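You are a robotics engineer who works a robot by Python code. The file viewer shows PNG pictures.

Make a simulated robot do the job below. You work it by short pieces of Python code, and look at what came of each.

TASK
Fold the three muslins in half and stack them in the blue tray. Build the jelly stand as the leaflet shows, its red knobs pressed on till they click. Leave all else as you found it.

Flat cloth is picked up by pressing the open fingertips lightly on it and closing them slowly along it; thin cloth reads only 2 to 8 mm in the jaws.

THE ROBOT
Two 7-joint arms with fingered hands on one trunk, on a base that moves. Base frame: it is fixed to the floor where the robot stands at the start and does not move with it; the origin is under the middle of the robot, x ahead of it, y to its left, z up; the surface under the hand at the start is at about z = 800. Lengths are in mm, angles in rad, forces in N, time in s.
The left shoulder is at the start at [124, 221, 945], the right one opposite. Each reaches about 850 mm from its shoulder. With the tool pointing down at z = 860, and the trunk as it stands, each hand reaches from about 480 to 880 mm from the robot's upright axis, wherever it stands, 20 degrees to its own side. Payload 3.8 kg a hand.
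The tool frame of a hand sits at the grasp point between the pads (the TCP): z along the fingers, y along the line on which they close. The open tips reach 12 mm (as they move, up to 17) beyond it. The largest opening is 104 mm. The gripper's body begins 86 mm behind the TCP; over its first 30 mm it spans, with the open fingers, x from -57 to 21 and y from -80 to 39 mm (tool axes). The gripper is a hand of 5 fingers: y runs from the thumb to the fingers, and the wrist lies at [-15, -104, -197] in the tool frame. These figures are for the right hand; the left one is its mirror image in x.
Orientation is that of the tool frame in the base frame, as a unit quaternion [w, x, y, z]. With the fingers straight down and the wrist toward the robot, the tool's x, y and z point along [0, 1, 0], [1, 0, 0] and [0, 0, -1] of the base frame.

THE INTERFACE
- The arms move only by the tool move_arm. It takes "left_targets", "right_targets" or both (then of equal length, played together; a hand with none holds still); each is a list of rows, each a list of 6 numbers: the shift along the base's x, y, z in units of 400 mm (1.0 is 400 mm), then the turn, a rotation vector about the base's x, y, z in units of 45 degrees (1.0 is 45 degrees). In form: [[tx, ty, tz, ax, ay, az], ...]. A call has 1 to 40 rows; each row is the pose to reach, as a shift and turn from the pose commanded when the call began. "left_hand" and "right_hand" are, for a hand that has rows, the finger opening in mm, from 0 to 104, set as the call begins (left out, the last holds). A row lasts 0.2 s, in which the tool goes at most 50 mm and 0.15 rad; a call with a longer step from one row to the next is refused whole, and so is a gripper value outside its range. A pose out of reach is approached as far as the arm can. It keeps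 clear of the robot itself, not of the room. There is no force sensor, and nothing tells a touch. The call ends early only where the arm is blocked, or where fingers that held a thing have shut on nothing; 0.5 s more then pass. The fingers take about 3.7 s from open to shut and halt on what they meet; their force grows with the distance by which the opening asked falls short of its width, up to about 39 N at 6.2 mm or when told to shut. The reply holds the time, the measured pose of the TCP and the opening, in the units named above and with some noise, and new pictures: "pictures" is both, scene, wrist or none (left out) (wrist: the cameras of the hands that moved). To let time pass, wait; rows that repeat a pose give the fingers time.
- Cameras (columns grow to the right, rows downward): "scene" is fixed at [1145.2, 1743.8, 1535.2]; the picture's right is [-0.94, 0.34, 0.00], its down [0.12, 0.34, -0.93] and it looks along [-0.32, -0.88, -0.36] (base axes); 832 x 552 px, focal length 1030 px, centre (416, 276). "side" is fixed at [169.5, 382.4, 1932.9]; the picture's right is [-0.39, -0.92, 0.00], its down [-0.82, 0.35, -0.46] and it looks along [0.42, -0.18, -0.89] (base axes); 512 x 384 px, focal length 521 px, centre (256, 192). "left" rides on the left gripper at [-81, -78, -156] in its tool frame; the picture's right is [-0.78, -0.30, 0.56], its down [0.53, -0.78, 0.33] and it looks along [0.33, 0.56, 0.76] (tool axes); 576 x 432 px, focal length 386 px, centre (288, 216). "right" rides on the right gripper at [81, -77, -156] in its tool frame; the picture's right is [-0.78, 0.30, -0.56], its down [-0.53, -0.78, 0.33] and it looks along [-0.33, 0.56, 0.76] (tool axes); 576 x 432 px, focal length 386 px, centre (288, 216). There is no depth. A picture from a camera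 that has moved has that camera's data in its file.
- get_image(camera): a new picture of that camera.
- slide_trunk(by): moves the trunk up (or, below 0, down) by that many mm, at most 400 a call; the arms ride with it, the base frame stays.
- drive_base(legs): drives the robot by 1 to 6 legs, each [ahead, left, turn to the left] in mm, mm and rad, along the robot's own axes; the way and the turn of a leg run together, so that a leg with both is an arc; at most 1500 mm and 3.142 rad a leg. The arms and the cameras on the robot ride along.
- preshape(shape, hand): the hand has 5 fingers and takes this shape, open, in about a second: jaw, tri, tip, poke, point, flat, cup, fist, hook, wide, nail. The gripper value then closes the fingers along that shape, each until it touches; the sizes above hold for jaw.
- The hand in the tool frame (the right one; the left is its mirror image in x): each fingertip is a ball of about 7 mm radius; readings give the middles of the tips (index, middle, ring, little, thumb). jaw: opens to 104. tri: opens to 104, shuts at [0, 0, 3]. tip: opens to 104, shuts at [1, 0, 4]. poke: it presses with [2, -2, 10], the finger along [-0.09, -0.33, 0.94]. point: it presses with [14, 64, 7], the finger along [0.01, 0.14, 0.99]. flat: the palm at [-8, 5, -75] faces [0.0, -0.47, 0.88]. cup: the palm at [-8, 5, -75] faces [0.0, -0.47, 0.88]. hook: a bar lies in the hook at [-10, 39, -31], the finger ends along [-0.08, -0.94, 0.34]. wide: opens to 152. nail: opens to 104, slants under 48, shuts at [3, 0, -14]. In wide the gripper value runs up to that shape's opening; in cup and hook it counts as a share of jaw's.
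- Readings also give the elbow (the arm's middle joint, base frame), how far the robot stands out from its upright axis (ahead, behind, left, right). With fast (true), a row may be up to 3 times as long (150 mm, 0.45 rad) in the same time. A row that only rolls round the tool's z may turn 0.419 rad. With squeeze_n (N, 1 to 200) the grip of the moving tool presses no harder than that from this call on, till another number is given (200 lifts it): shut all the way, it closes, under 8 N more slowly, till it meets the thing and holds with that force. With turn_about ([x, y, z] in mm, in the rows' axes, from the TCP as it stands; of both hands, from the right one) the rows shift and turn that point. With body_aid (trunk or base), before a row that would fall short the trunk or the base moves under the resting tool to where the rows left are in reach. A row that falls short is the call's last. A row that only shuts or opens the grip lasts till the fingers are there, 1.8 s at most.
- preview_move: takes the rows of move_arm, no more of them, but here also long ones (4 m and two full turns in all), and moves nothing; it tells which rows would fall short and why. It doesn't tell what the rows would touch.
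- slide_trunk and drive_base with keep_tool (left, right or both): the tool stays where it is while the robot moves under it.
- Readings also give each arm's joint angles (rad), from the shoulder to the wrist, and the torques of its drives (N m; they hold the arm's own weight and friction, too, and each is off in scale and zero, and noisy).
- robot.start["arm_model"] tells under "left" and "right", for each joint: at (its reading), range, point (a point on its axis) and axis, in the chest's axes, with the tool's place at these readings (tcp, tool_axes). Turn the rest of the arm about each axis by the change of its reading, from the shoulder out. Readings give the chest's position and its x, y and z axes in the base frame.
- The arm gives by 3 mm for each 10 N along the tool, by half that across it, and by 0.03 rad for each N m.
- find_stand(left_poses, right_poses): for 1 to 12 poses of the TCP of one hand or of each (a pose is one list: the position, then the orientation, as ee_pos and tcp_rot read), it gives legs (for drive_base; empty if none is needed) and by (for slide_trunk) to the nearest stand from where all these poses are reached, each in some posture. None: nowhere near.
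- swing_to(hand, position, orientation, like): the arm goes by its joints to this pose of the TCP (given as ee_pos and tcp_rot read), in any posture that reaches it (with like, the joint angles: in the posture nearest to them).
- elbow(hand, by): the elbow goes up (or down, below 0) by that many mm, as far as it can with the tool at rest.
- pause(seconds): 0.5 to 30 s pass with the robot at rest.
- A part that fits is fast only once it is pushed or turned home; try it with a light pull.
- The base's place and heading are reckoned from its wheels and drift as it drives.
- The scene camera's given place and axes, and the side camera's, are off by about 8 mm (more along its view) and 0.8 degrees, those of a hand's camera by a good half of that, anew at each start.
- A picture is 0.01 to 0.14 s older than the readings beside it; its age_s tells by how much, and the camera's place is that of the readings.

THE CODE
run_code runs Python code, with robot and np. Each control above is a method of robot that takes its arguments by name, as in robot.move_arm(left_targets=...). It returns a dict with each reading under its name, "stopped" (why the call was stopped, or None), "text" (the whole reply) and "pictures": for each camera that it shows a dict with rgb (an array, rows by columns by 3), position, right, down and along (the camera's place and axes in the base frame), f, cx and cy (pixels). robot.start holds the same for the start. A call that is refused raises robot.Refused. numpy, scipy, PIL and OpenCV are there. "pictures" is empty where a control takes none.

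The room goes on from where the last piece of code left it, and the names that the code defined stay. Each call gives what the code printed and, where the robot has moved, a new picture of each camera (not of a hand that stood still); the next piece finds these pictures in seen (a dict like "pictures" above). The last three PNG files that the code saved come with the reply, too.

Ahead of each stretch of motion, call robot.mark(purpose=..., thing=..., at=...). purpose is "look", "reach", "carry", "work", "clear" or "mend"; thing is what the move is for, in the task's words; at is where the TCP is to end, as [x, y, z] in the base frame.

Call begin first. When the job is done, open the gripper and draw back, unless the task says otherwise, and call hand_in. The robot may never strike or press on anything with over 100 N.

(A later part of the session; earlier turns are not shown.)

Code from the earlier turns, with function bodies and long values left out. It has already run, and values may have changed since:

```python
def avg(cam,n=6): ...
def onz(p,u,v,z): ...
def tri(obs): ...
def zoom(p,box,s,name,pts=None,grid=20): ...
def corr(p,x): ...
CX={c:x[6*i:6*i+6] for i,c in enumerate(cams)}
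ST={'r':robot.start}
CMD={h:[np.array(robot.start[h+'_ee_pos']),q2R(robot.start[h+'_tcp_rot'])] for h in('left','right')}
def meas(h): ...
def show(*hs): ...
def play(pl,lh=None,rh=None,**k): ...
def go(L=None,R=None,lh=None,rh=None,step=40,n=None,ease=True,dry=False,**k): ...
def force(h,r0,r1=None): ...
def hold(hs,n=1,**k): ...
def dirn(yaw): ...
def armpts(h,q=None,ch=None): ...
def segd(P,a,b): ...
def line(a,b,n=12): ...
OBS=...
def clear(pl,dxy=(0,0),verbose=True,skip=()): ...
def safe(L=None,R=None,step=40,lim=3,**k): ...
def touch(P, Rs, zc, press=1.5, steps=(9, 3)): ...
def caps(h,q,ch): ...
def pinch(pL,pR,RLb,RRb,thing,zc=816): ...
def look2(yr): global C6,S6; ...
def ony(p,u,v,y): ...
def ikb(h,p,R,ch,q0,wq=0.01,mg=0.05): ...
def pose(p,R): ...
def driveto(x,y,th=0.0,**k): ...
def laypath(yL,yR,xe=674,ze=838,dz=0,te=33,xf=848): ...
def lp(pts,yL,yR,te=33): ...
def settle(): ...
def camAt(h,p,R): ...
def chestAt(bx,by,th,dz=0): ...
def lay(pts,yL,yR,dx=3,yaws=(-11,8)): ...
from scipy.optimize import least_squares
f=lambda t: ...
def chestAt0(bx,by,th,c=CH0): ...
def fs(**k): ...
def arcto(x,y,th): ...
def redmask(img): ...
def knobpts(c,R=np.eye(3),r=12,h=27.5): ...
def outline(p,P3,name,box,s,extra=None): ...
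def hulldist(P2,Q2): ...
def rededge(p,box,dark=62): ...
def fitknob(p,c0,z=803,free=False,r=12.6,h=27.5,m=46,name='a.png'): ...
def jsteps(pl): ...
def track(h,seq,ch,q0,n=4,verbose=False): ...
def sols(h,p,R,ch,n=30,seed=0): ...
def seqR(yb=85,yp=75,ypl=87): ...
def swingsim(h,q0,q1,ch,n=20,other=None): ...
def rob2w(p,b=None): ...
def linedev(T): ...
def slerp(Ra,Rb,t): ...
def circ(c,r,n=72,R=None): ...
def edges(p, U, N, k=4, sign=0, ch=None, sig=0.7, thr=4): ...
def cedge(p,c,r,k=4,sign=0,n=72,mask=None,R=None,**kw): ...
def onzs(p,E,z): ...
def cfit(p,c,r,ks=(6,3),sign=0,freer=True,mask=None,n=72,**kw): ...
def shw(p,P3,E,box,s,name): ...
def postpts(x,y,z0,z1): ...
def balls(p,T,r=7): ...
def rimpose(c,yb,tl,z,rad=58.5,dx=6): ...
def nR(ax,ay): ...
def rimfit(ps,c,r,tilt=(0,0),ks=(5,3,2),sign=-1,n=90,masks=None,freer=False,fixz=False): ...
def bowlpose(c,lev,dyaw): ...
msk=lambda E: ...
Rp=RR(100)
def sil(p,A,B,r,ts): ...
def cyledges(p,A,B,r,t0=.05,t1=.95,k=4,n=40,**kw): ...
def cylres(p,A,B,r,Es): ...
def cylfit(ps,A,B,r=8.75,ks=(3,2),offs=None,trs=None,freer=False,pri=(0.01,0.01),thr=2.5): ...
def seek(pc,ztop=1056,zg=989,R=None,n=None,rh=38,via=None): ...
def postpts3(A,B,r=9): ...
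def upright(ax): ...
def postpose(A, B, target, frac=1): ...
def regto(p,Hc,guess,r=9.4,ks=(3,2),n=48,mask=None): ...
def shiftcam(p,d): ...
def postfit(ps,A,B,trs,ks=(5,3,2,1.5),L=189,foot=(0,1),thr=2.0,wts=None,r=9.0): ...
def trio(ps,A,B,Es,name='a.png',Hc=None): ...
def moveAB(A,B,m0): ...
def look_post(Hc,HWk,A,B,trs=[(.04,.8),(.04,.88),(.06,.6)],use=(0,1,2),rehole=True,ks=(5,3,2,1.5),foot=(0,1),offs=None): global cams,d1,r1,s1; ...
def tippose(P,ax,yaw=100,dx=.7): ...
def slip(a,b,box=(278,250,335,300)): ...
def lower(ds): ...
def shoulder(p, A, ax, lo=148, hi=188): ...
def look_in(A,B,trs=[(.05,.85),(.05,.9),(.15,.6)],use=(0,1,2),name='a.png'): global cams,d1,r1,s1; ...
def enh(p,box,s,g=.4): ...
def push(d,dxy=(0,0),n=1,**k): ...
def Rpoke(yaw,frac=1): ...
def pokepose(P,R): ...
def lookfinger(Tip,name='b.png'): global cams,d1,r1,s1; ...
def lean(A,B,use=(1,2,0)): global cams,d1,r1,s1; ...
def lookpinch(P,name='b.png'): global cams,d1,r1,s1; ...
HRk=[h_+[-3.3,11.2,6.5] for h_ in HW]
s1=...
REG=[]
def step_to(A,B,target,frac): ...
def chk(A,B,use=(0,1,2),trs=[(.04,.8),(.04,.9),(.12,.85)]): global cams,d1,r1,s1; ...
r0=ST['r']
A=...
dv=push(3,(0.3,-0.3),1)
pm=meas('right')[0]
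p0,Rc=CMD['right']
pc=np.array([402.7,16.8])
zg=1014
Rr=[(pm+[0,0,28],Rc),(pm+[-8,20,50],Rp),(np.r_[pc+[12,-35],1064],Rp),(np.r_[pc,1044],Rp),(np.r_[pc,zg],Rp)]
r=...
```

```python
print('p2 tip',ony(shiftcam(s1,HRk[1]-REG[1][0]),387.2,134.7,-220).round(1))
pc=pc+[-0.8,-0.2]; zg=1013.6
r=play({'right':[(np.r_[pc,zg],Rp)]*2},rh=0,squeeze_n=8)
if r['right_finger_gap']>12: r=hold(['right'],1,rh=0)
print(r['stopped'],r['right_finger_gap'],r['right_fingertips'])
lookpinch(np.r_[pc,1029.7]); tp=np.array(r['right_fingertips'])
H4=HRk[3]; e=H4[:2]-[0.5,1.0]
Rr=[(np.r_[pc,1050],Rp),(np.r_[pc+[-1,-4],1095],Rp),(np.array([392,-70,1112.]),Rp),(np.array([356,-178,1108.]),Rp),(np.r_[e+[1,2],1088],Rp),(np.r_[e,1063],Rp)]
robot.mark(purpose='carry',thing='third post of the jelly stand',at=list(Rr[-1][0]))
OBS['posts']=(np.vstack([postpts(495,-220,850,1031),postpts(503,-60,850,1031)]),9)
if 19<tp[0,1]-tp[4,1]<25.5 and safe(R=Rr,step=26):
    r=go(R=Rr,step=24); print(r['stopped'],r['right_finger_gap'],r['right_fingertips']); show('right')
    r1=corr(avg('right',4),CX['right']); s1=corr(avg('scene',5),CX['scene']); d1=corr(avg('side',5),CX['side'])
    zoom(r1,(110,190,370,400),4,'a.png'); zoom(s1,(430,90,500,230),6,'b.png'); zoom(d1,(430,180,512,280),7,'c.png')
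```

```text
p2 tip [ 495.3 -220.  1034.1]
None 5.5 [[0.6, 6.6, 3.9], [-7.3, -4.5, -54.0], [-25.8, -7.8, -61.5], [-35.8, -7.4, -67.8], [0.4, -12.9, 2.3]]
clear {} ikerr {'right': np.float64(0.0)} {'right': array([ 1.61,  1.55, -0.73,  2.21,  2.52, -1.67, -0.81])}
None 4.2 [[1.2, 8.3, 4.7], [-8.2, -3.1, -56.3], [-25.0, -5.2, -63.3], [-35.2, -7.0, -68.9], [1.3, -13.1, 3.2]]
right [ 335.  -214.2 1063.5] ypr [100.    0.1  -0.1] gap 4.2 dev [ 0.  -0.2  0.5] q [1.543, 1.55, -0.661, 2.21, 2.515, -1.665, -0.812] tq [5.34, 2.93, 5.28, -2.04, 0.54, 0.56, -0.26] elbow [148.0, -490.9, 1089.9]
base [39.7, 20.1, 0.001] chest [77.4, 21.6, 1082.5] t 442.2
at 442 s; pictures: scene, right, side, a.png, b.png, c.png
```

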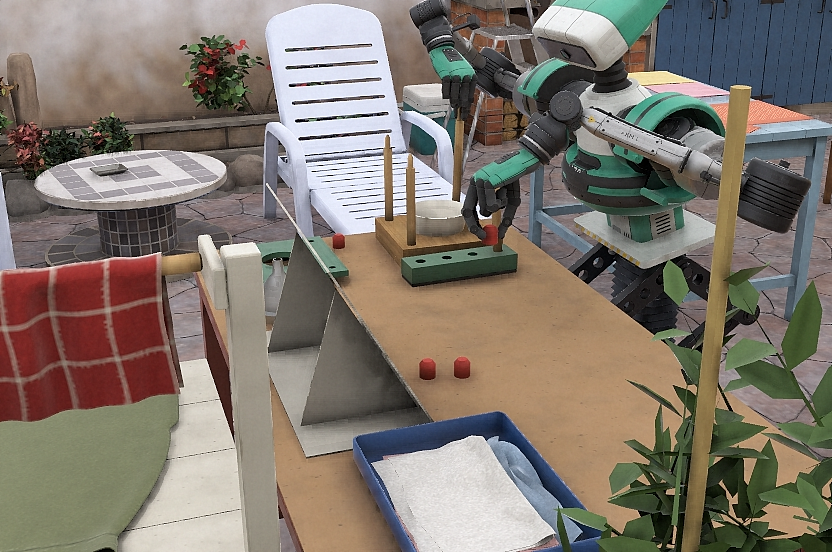

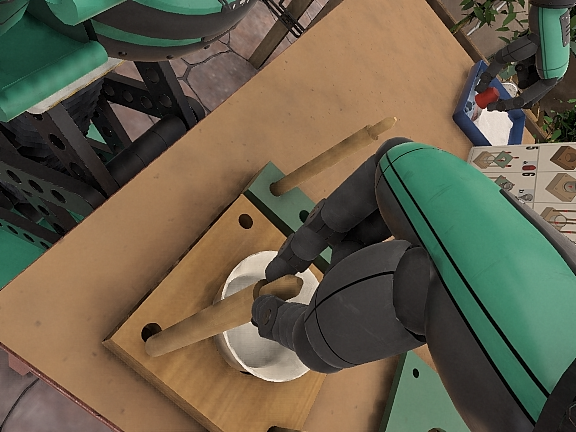

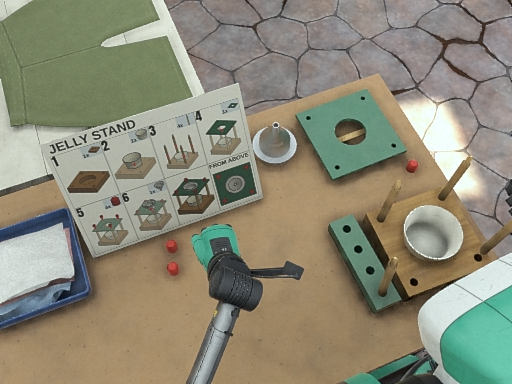

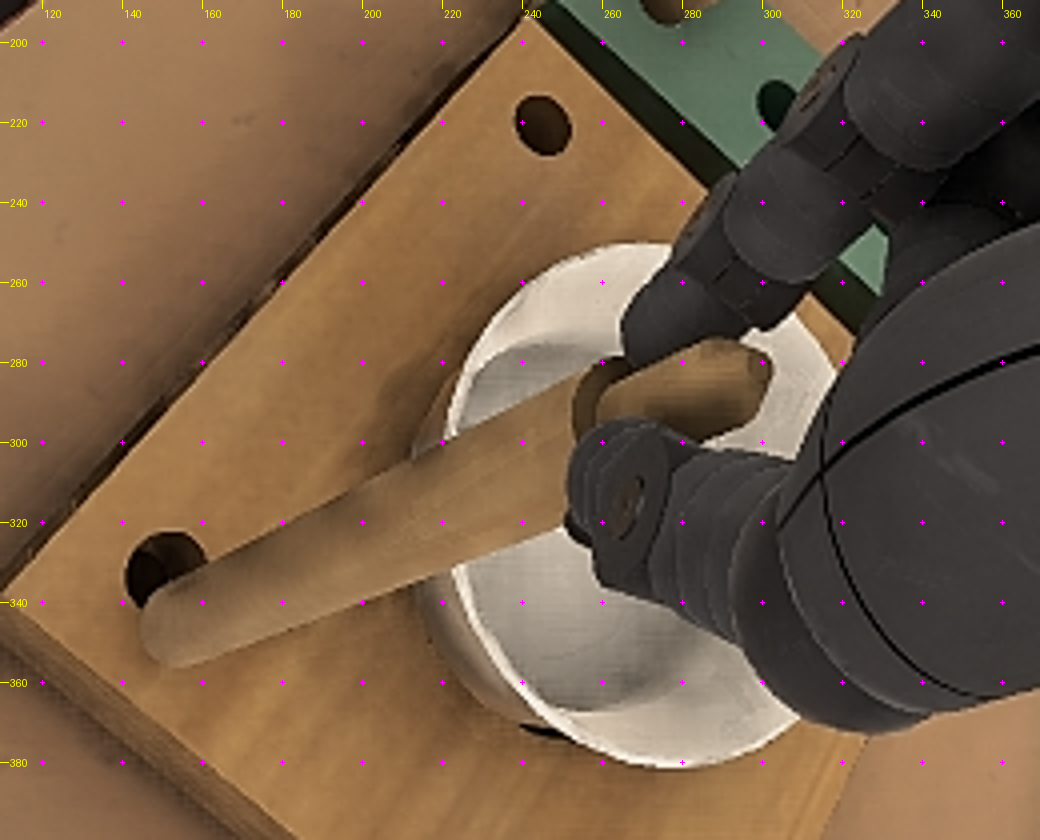

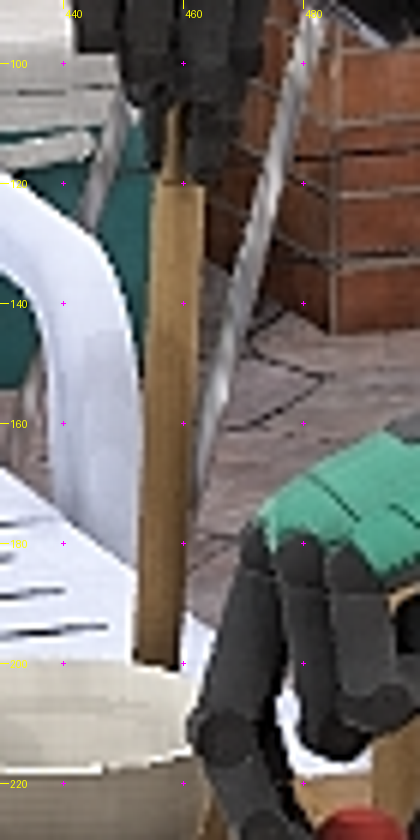

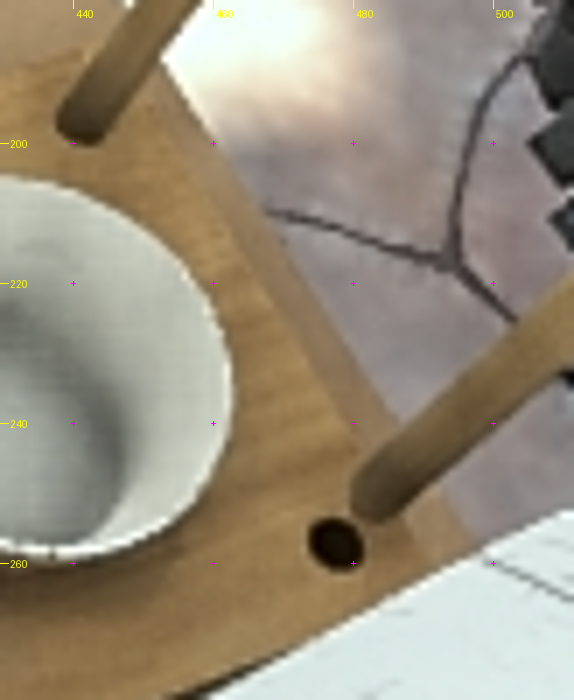

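```python
def holeR(p,guess,mask):
    E=cedge(p,guess,9.4,4,1,120); E=E[mask(E)]; P=onzs(p,E,850.5)[:,:2]
    s=least_squares(lambda x:np.linalg.norm(P-x,axis=1)-9.35,guess[:2],loss='cauchy',f_scale=.3); print('hole',s.x.round(2),len(E),np.abs(s.fun).mean().round(2)); return np.r_[s.x,850.5]
Hc=holeR(r1,onz(r1,151,332.5,850.5),lambda E:(E[:,1]<328)|((E[:,0]<145)&(E[:,1]<339))); offs=[Hc-REG[3][0],Hc-REG[3][1]]
cams=[r1,shiftcam(s1,offs[0]),shiftcam(d1,offs[1])]
A0=tri([(r1,154.5,346.5),(cams[2],483.2,250.3)])[0]; B0=onz(r1,268,295,A0[2]+186); print(A0,B0)
A,B,info,Es=postfit(cams,A0,B0,[(.04,.8),(.12,.95),(.04,.6)],foot=(0,2),ks=(3,2,1.5)); print((A-Hc).round(2),(B-A).round(1),info)
trio(cams,A,B,Es,Hc=Hc)
```

```text
hole [ 335.48 -215.15] 65 0.09
[ 341.60160712 -226.52239918  867.51875133] [ 335.46837685 -216.96209389 1053.51875133]
[  5.8  -10.54  17.17] [ -3.2  12.6 188.6] [(0.12, [40, 40]), (0.3, [31, 37]), (0.14, [40, 40])]
at 442 s; pictures: a.png
```

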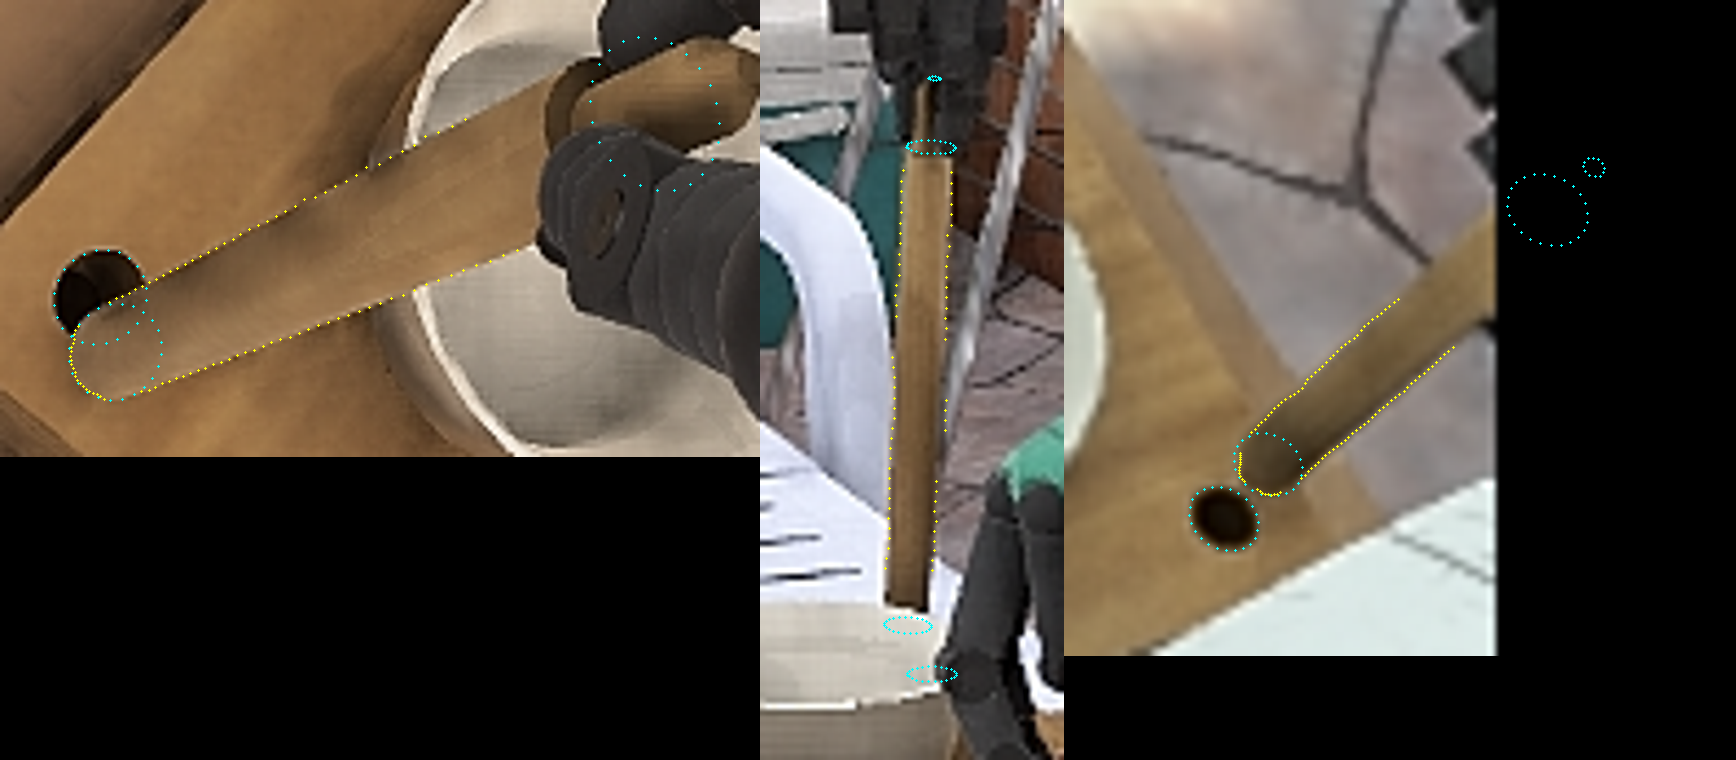

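```python
ax=(B-A)/189; A=A-2.7*ax; B=A+189*ax
A,B=step_to(A,B,Hc+[0,0,4],.9); print(ST['r']['stopped'],ST['r']['right_finger_gap']); A,B=chk(A,B,trs=[(.04,.8),(.15,.95),(.08,.6)])
zoom(r1,(125,305,185,365),12,'b.png',grid=0)
```

```text
None 4.8
foot-hole [-3.49  1.02  4.45] top-hole [-1.300e+00 -1.000e-01  1.934e+02] 0.15
at 443 s; pictures: scene, right, side, a.png, b.png
```

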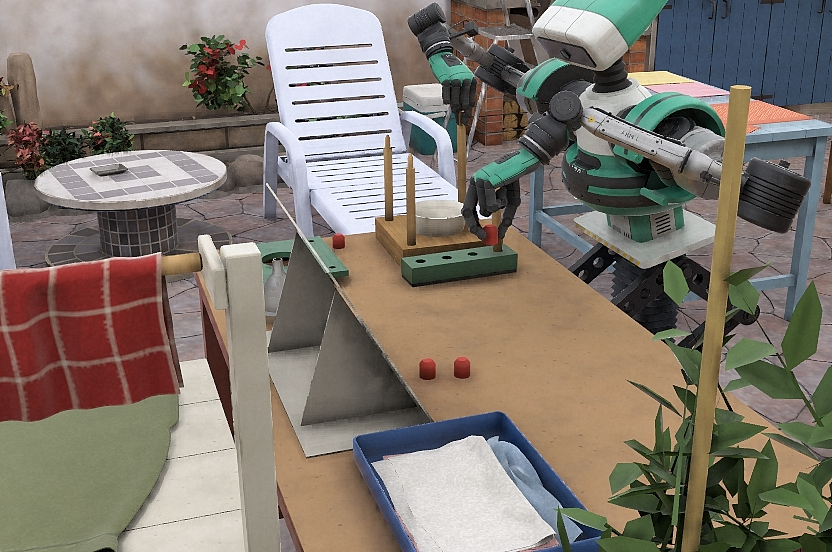

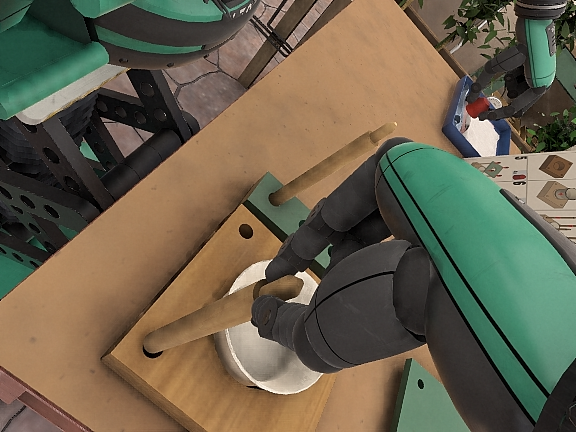

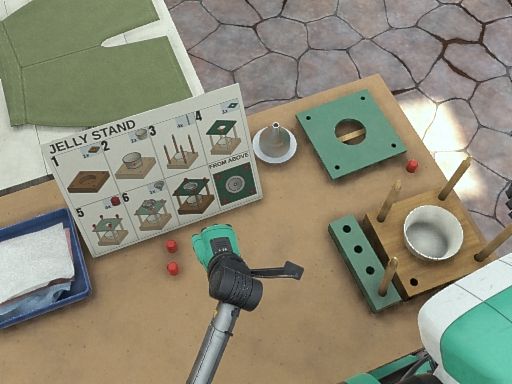

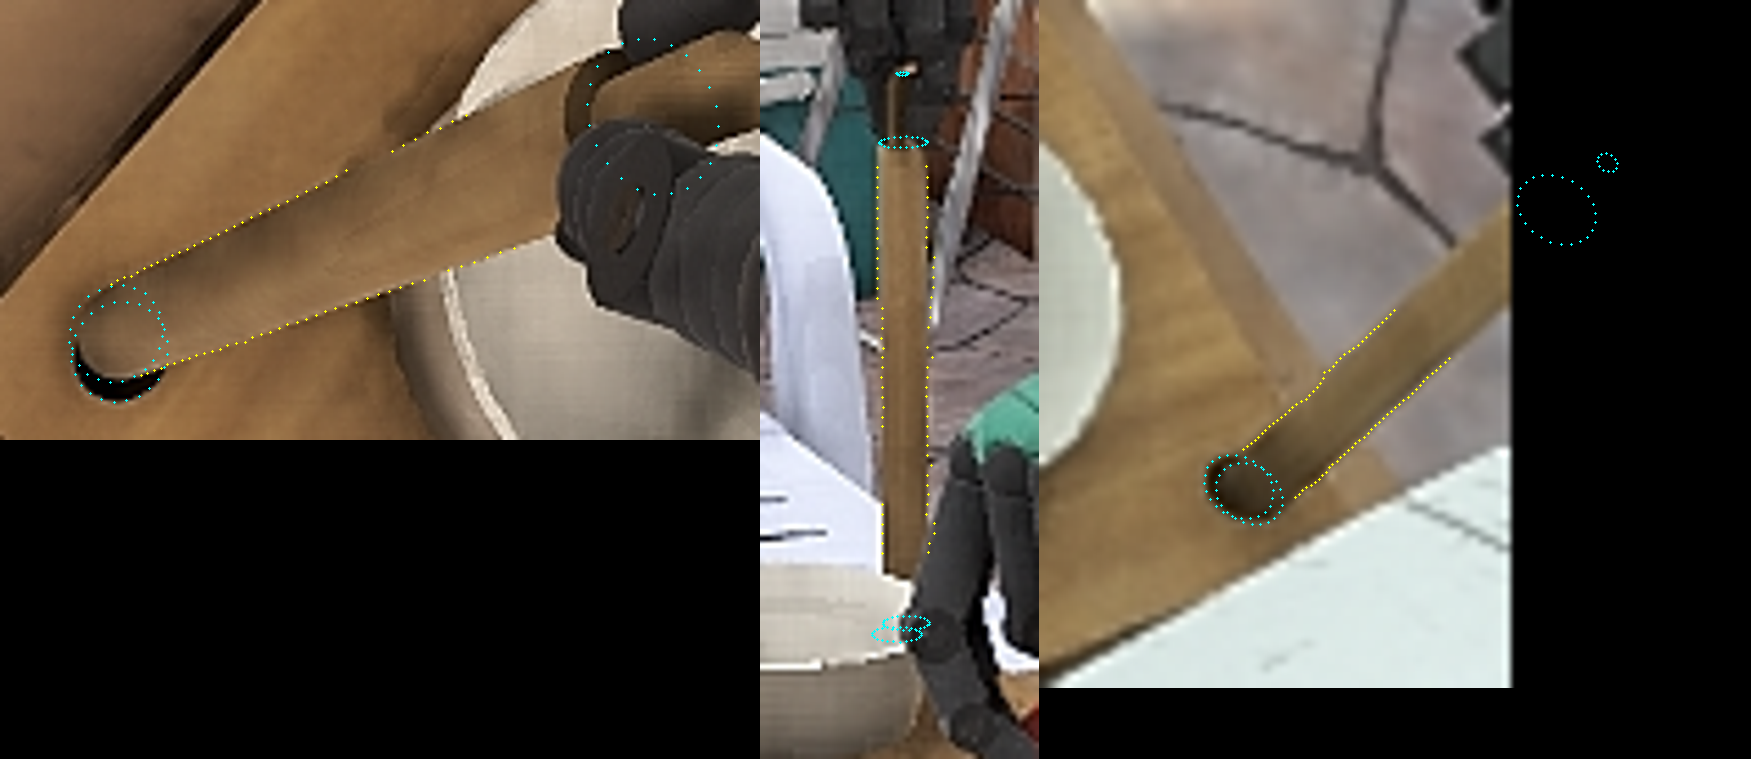

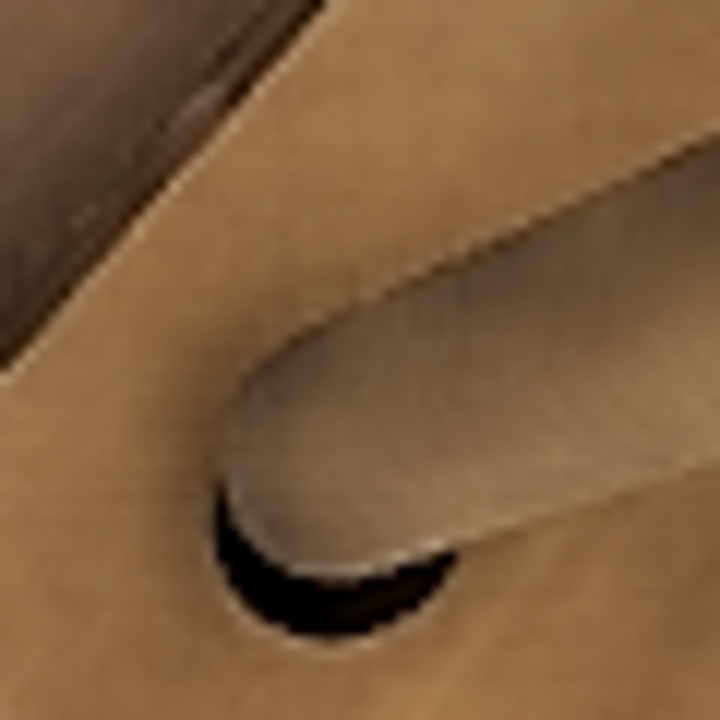

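```python
def nudge(A,B,d,n=2):
    m0=meas('right'); p0,Rc=CMD['right']; play({'right':[(p0+np.array(d)*min(1,(i+1)/max(1,n-1)),Rc) for i in range(n)]}); return moveAB(A,B,m0)
A,B=nudge(A,B,(3.3,-1.0,-1.5)); A,B=chk(A,B,trs=[(.04,.8),(.15,.95),(.08,.6)])
zoom(r1,(125,305,185,365),12,'b.png',grid=0)
```

```text
foot-hole [-0.69 -0.76  2.65] top-hole [  1.5  -2.7 191.6] 0.14
at 444 s; pictures: scene, right, side, a.png, b.png
```

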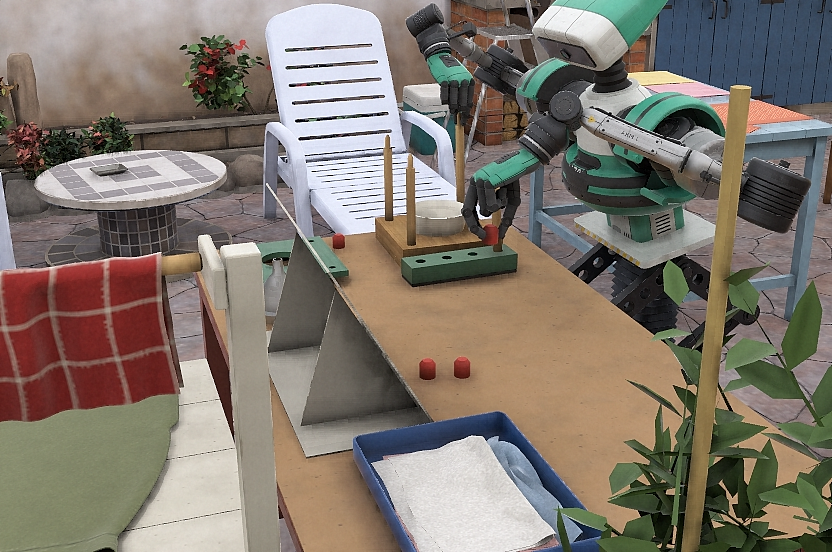

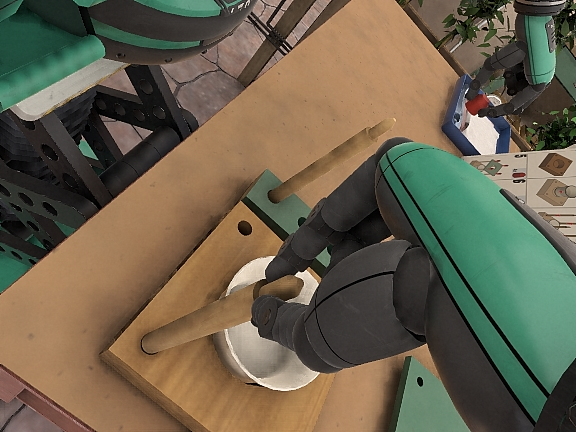

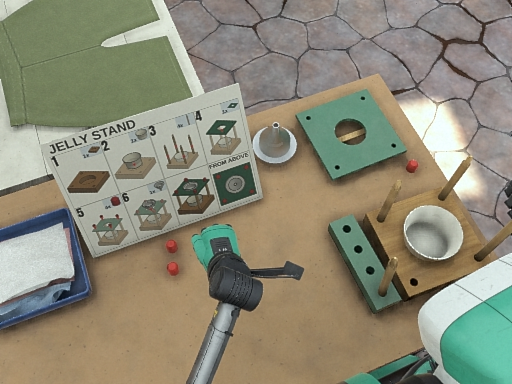

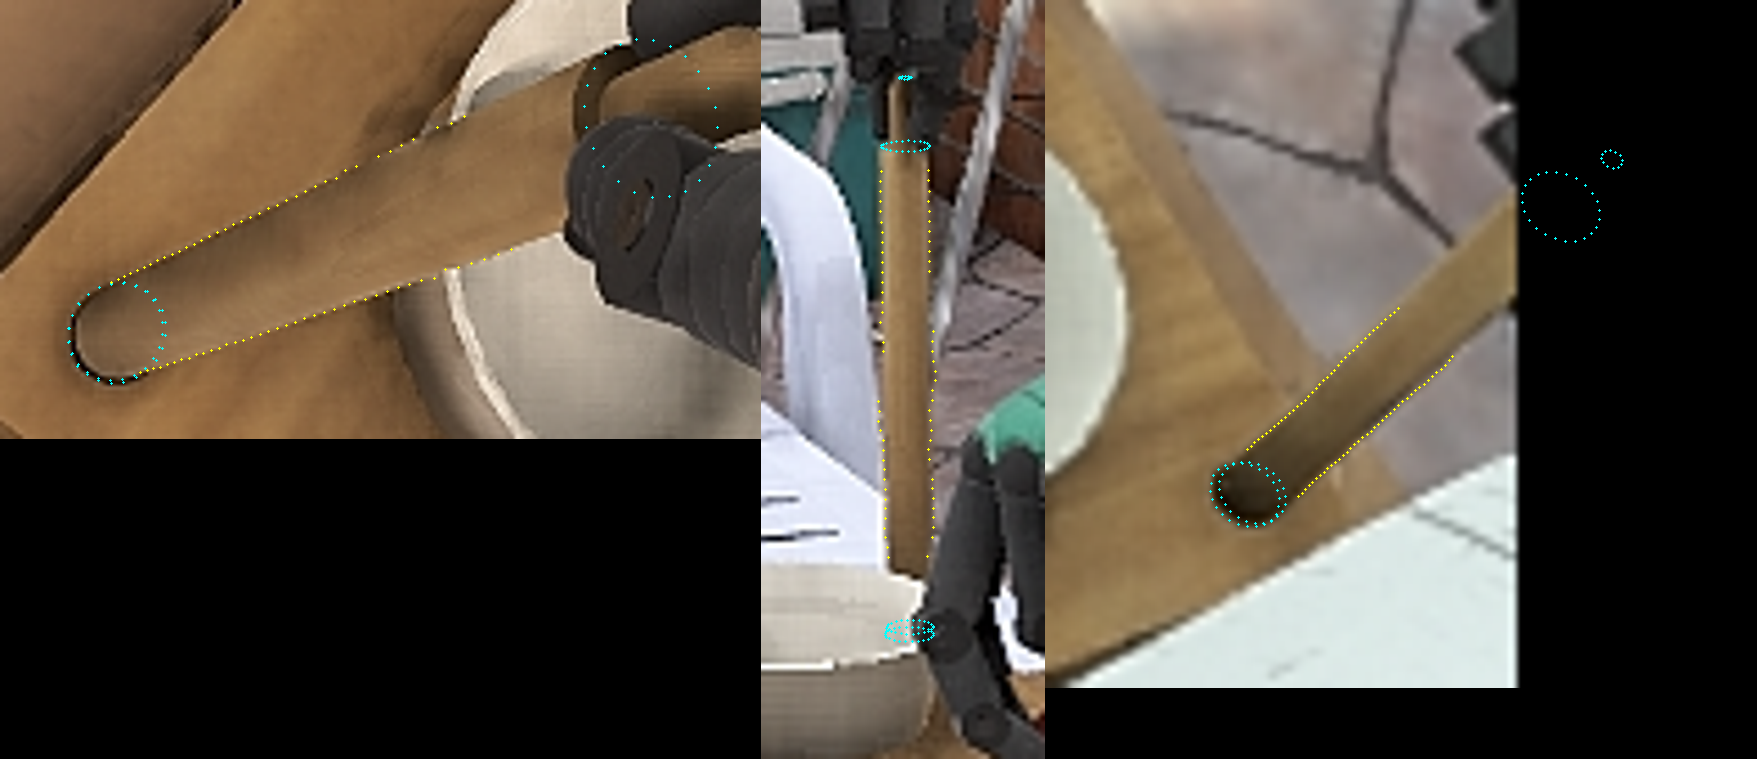

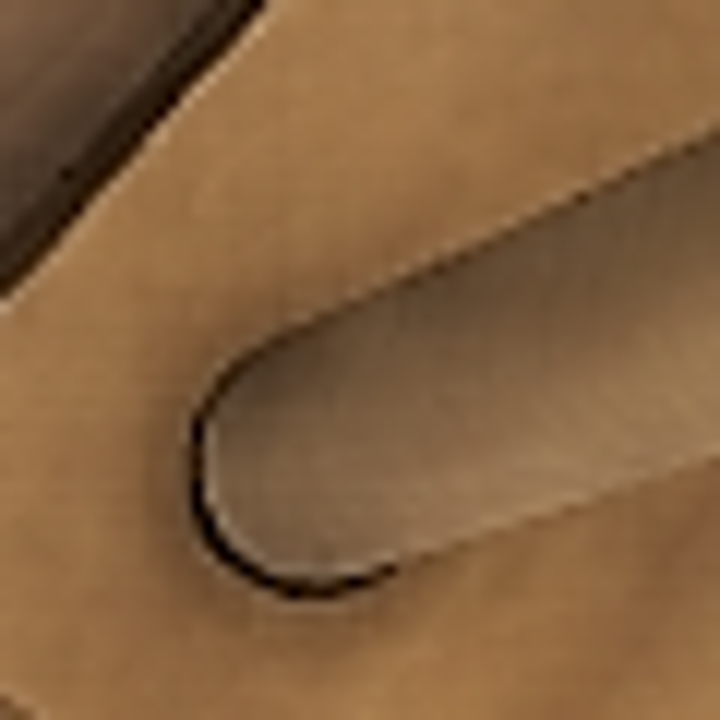

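```python
def insert(dxy,d0,trs,use=(0,1,2),thing='post'):
    global r0,A,B
    r0=ST['r']; p0,Rc=CMD['right']
    robot.mark(purpose='work',thing=thing,at=list(np.r_[p0[:2],1015]))
    r=play({'right':[(p0+np.r_[dxy,-d],Rc) for d in np.array([.15,.42,.72,1])*d0]}); dv=meas('right')[0]-CMD['right'][0]; print(r['stopped'],meas('right')[0][2],dv.round(1),r['right_finger_gap'],force('right',r0))
    A=Hc.copy(); A,B=chk(A,A+[0,0,186],use=use,trs=trs)
    if np.linalg.norm((A-Hc)[:2])>1 or dv[2]>4: print('NOT IN'); return
    dv=push(9,tuple(-.9*(B-Hc)[:2]+[.6,-.3]),4,squeeze_n=10,rh=0)
    if ST['r']['stopped'] or ST['r']['right_finger_gap']<3: return
    A,B=chk(A,A+[0,0,180],use=use,trs=trs)
    if dv[2]>9.5: print('stiff'); return
    dv=push(CMD['right'][0][2]-1012.5,tuple(-.7*(B-Hc)[:2]),6)
    if ST['r']['stopped'] or dv[2]>9.5: return
    dv=push(9.5,(0.7,-.4),3)
    lookpinch(np.r_[meas('right')[0]+[0,0,17.5]])
insert((.6,.5),9,[(.04,.8),(.15,.95),(.08,.6)],thing='third post of the jelly stand')
```

```text
None 1043.8 [-0.1 -0.   0.9] 3.4 [-0.4  0.4  1.2]
foot-hole [ 1.01 -2.56  0.  ] top-hole [  7.2   9.8 186. ] 0.12
NOT IN
at 445 s; pictures: scene, right, side, a.png
```

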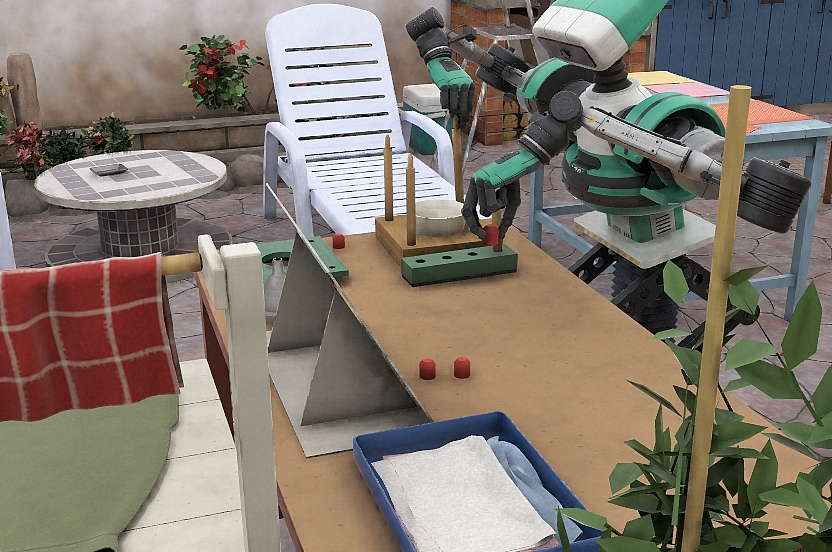

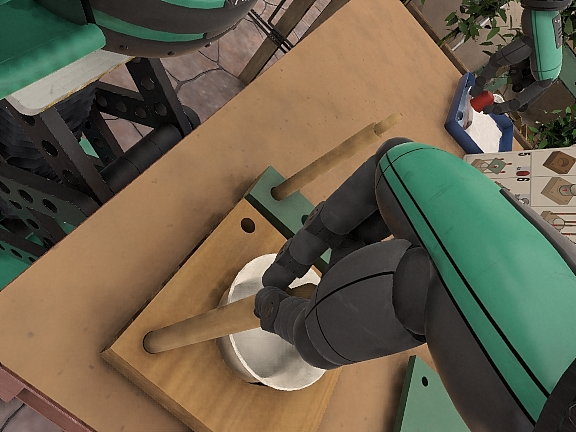

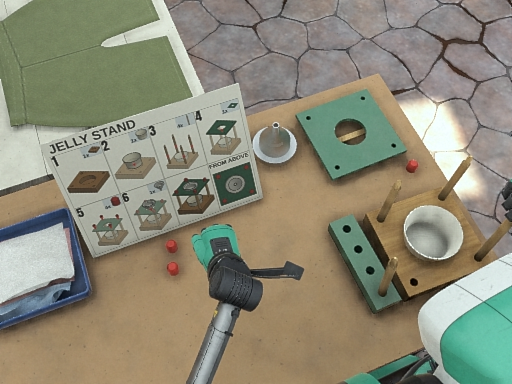

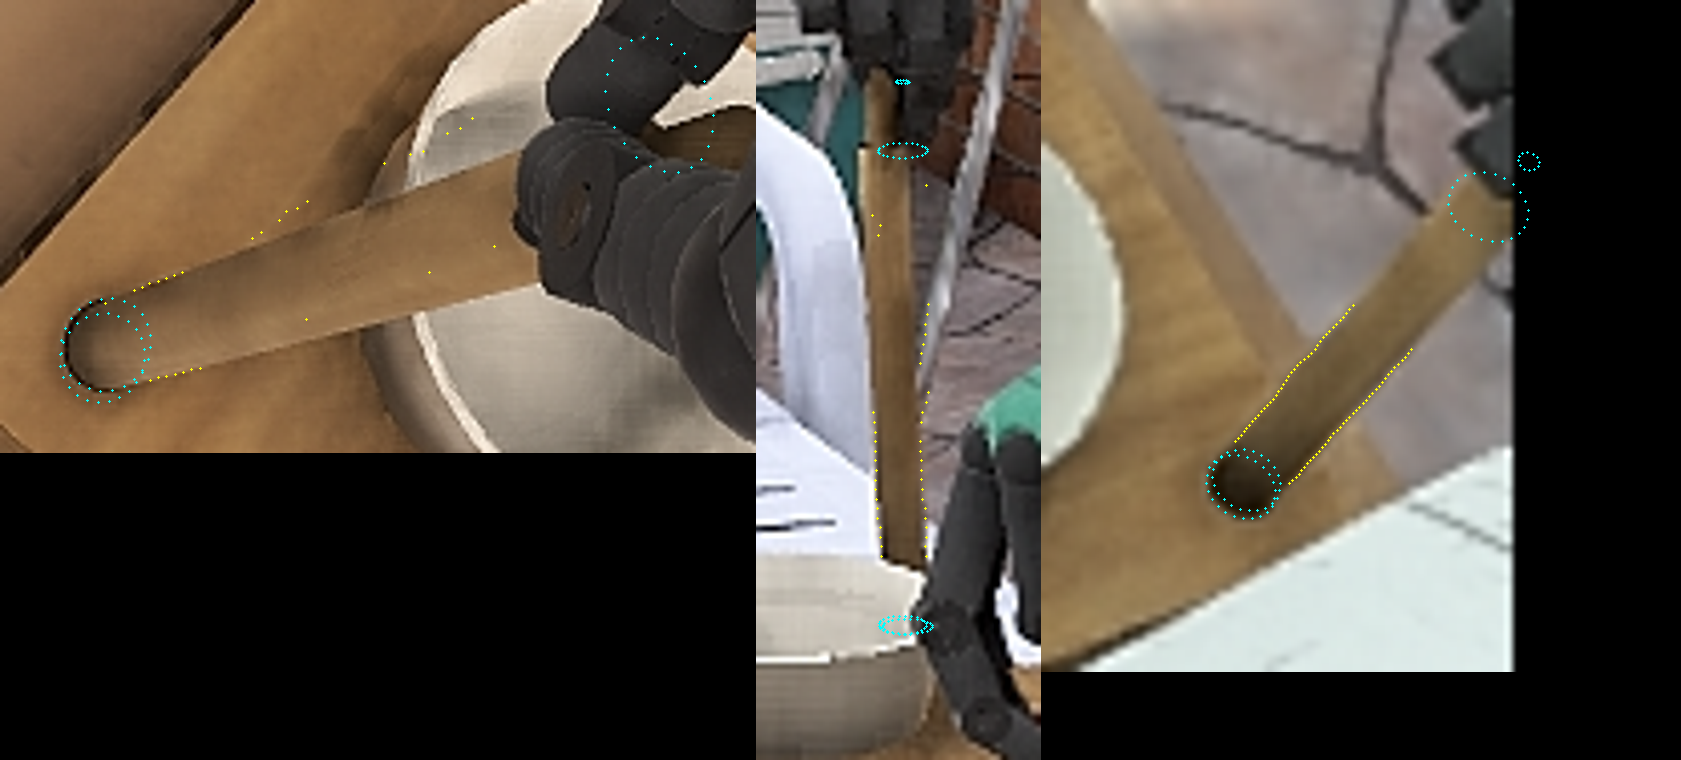

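```python
print(ST['r']['right_fingertips'])
A=Hc.copy(); A,B=chk(A,A+[15,7,186],trs=[(.04,.7),(.15,.95),(.08,.8)]); A,B=chk(A,B,trs=[(.04,.7),(.15,.95),(.08,.8)])
zoom(s1,(435,90,480,140),16,'b.png',grid=10); zoom(r1,(230,240,350,350),7,'c.png')
```

```text
[[2.1, 3.1, 3.5], [-8.8, -3.4, -55.1], [-24.7, -6.5, -61.8], [-37.4, -6.9, -67.5], [1.4, -10.2, 2.4]]
foot-hole [ 0.05 -0.28  0.  ] top-hole [ 11.    0.2 186. ] 0.14
foot-hole [ 0.07 -0.26  0.  ] top-hole [ 11.    0.2 186. ] 0.14
at 445 s; pictures: a.png, b.png, c.png
```

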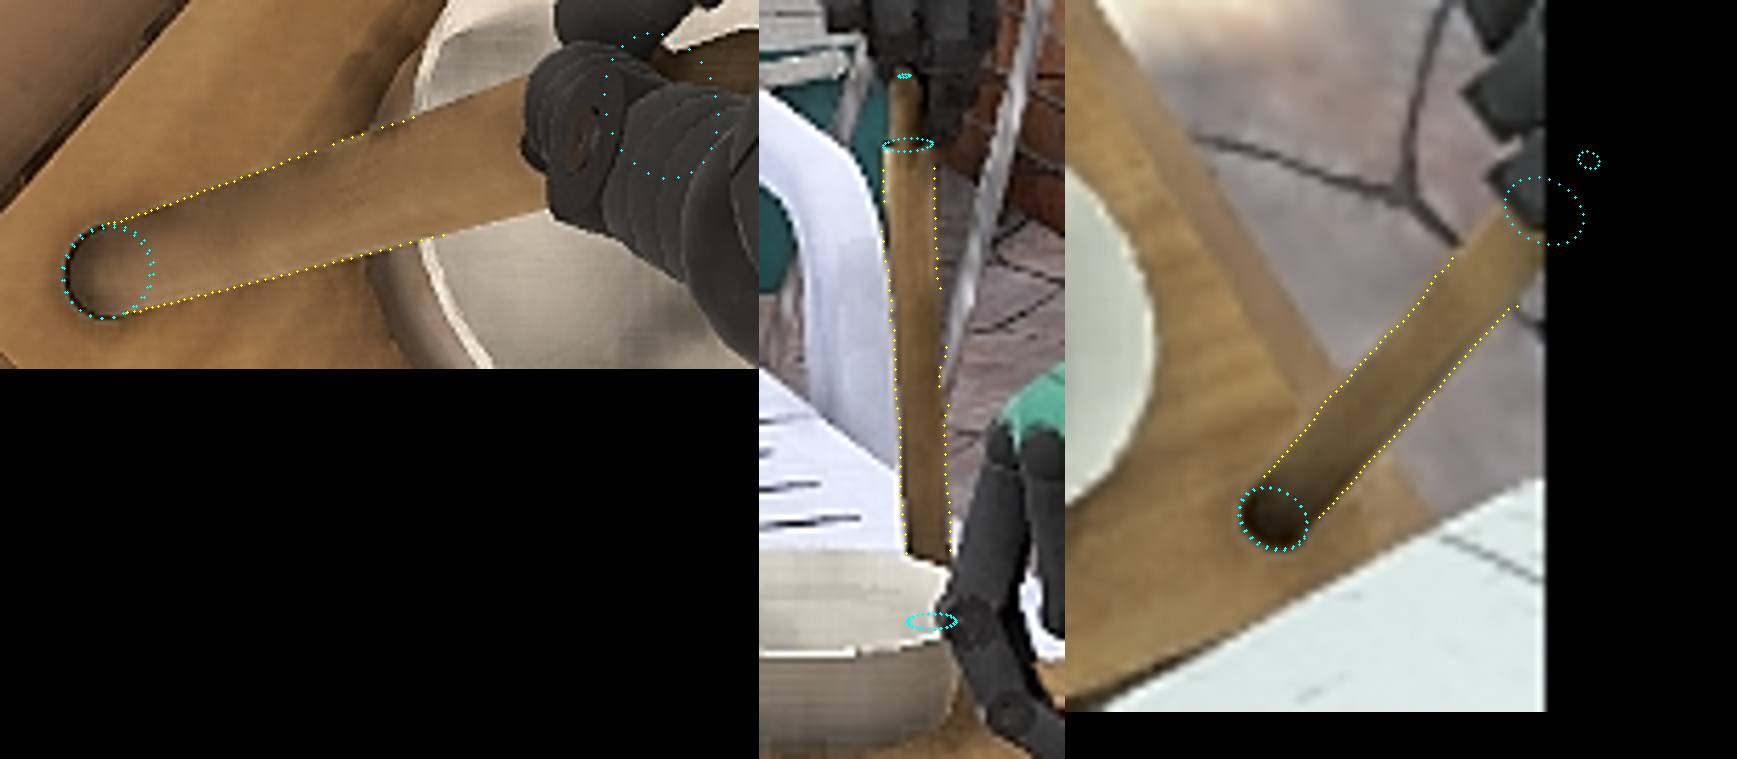

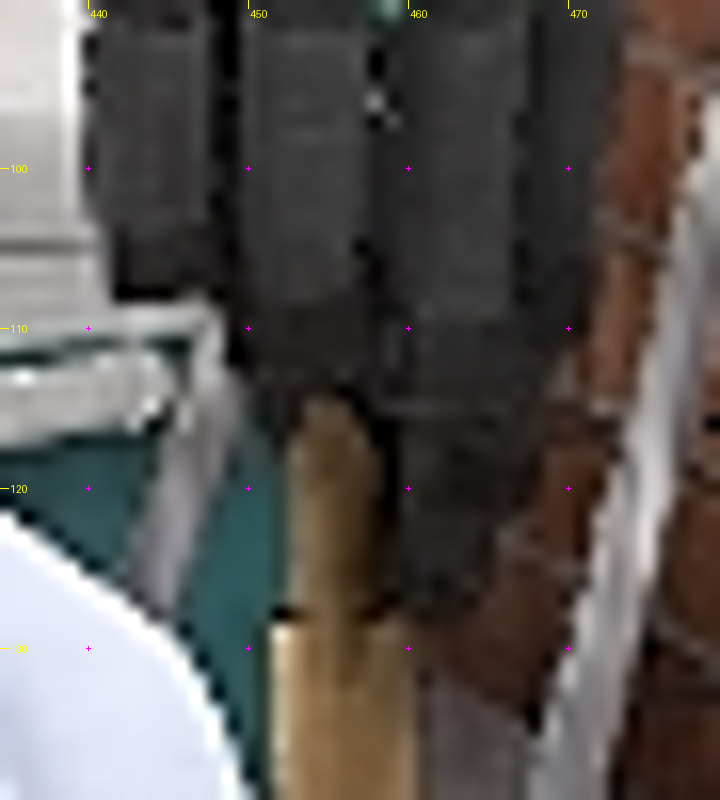

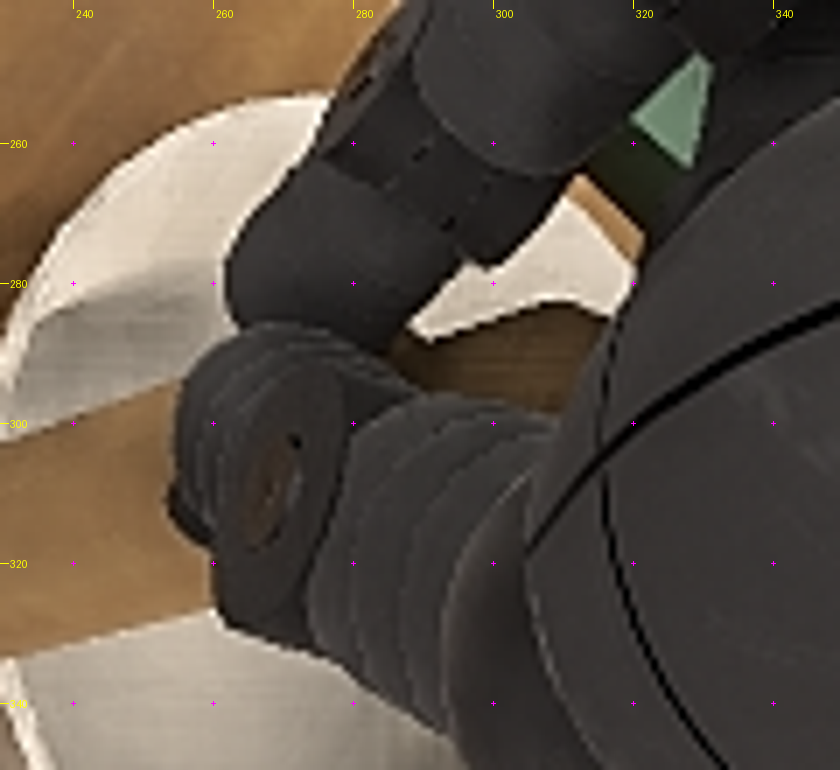

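```python
robot.mark(purpose='mend',thing='third post of the jelly stand',at=[350,-215,1047])
p0,Rc=CMD['right']
r=play({'right':[(p0+[0,0,2],Rc),(p0+[0,0,4],Rc),(p0+[0,0,4],Rc),(p0+[0,0,4],Rc)]},rh=26); print(r['stopped'],r['right_finger_gap'],r['right_fingertips']); show('right')
trs4=[(.04,.7),(.15,.95),(.08,.8)]
A,B=chk(A,A+[15,0,186],trs=trs4); A,B=chk(A,B,trs=trs4)
```

```text
None 24.1 [[1.0, 19.2, 4.5], [-9.0, -3.1, -47.4], [-25.3, -7.1, -54.7], [-36.4, -8.0, -62.7], [0.0, -21.4, 2.6]]
right [ 336.2 -216.1 1046.8] ypr [100.    3.5   0.2] gap 24.1 dev [ 0.1 -0.2 -0.1] q [1.492, 1.642, -0.71, 2.227, 2.555, -1.592, -0.929] tq [4.6, 3.21, 5.63, -2.03, 0.63, 0.46, -0.26] elbow [124.1, -492.0, 1094.9]
base [39.7, 20.1, 0.001] chest [77.4, 21.6, 1082.5] t 446.3
foot-hole [ 0.   -0.27  0.  ] top-hole [ 11.5   2.2 186. ] 0.13
foot-hole [ 0.05 -0.21  0.  ] top-hole [ 11.4   2.1 186. ] 0.13
at 446 s; pictures: scene, right, side, a.png
```

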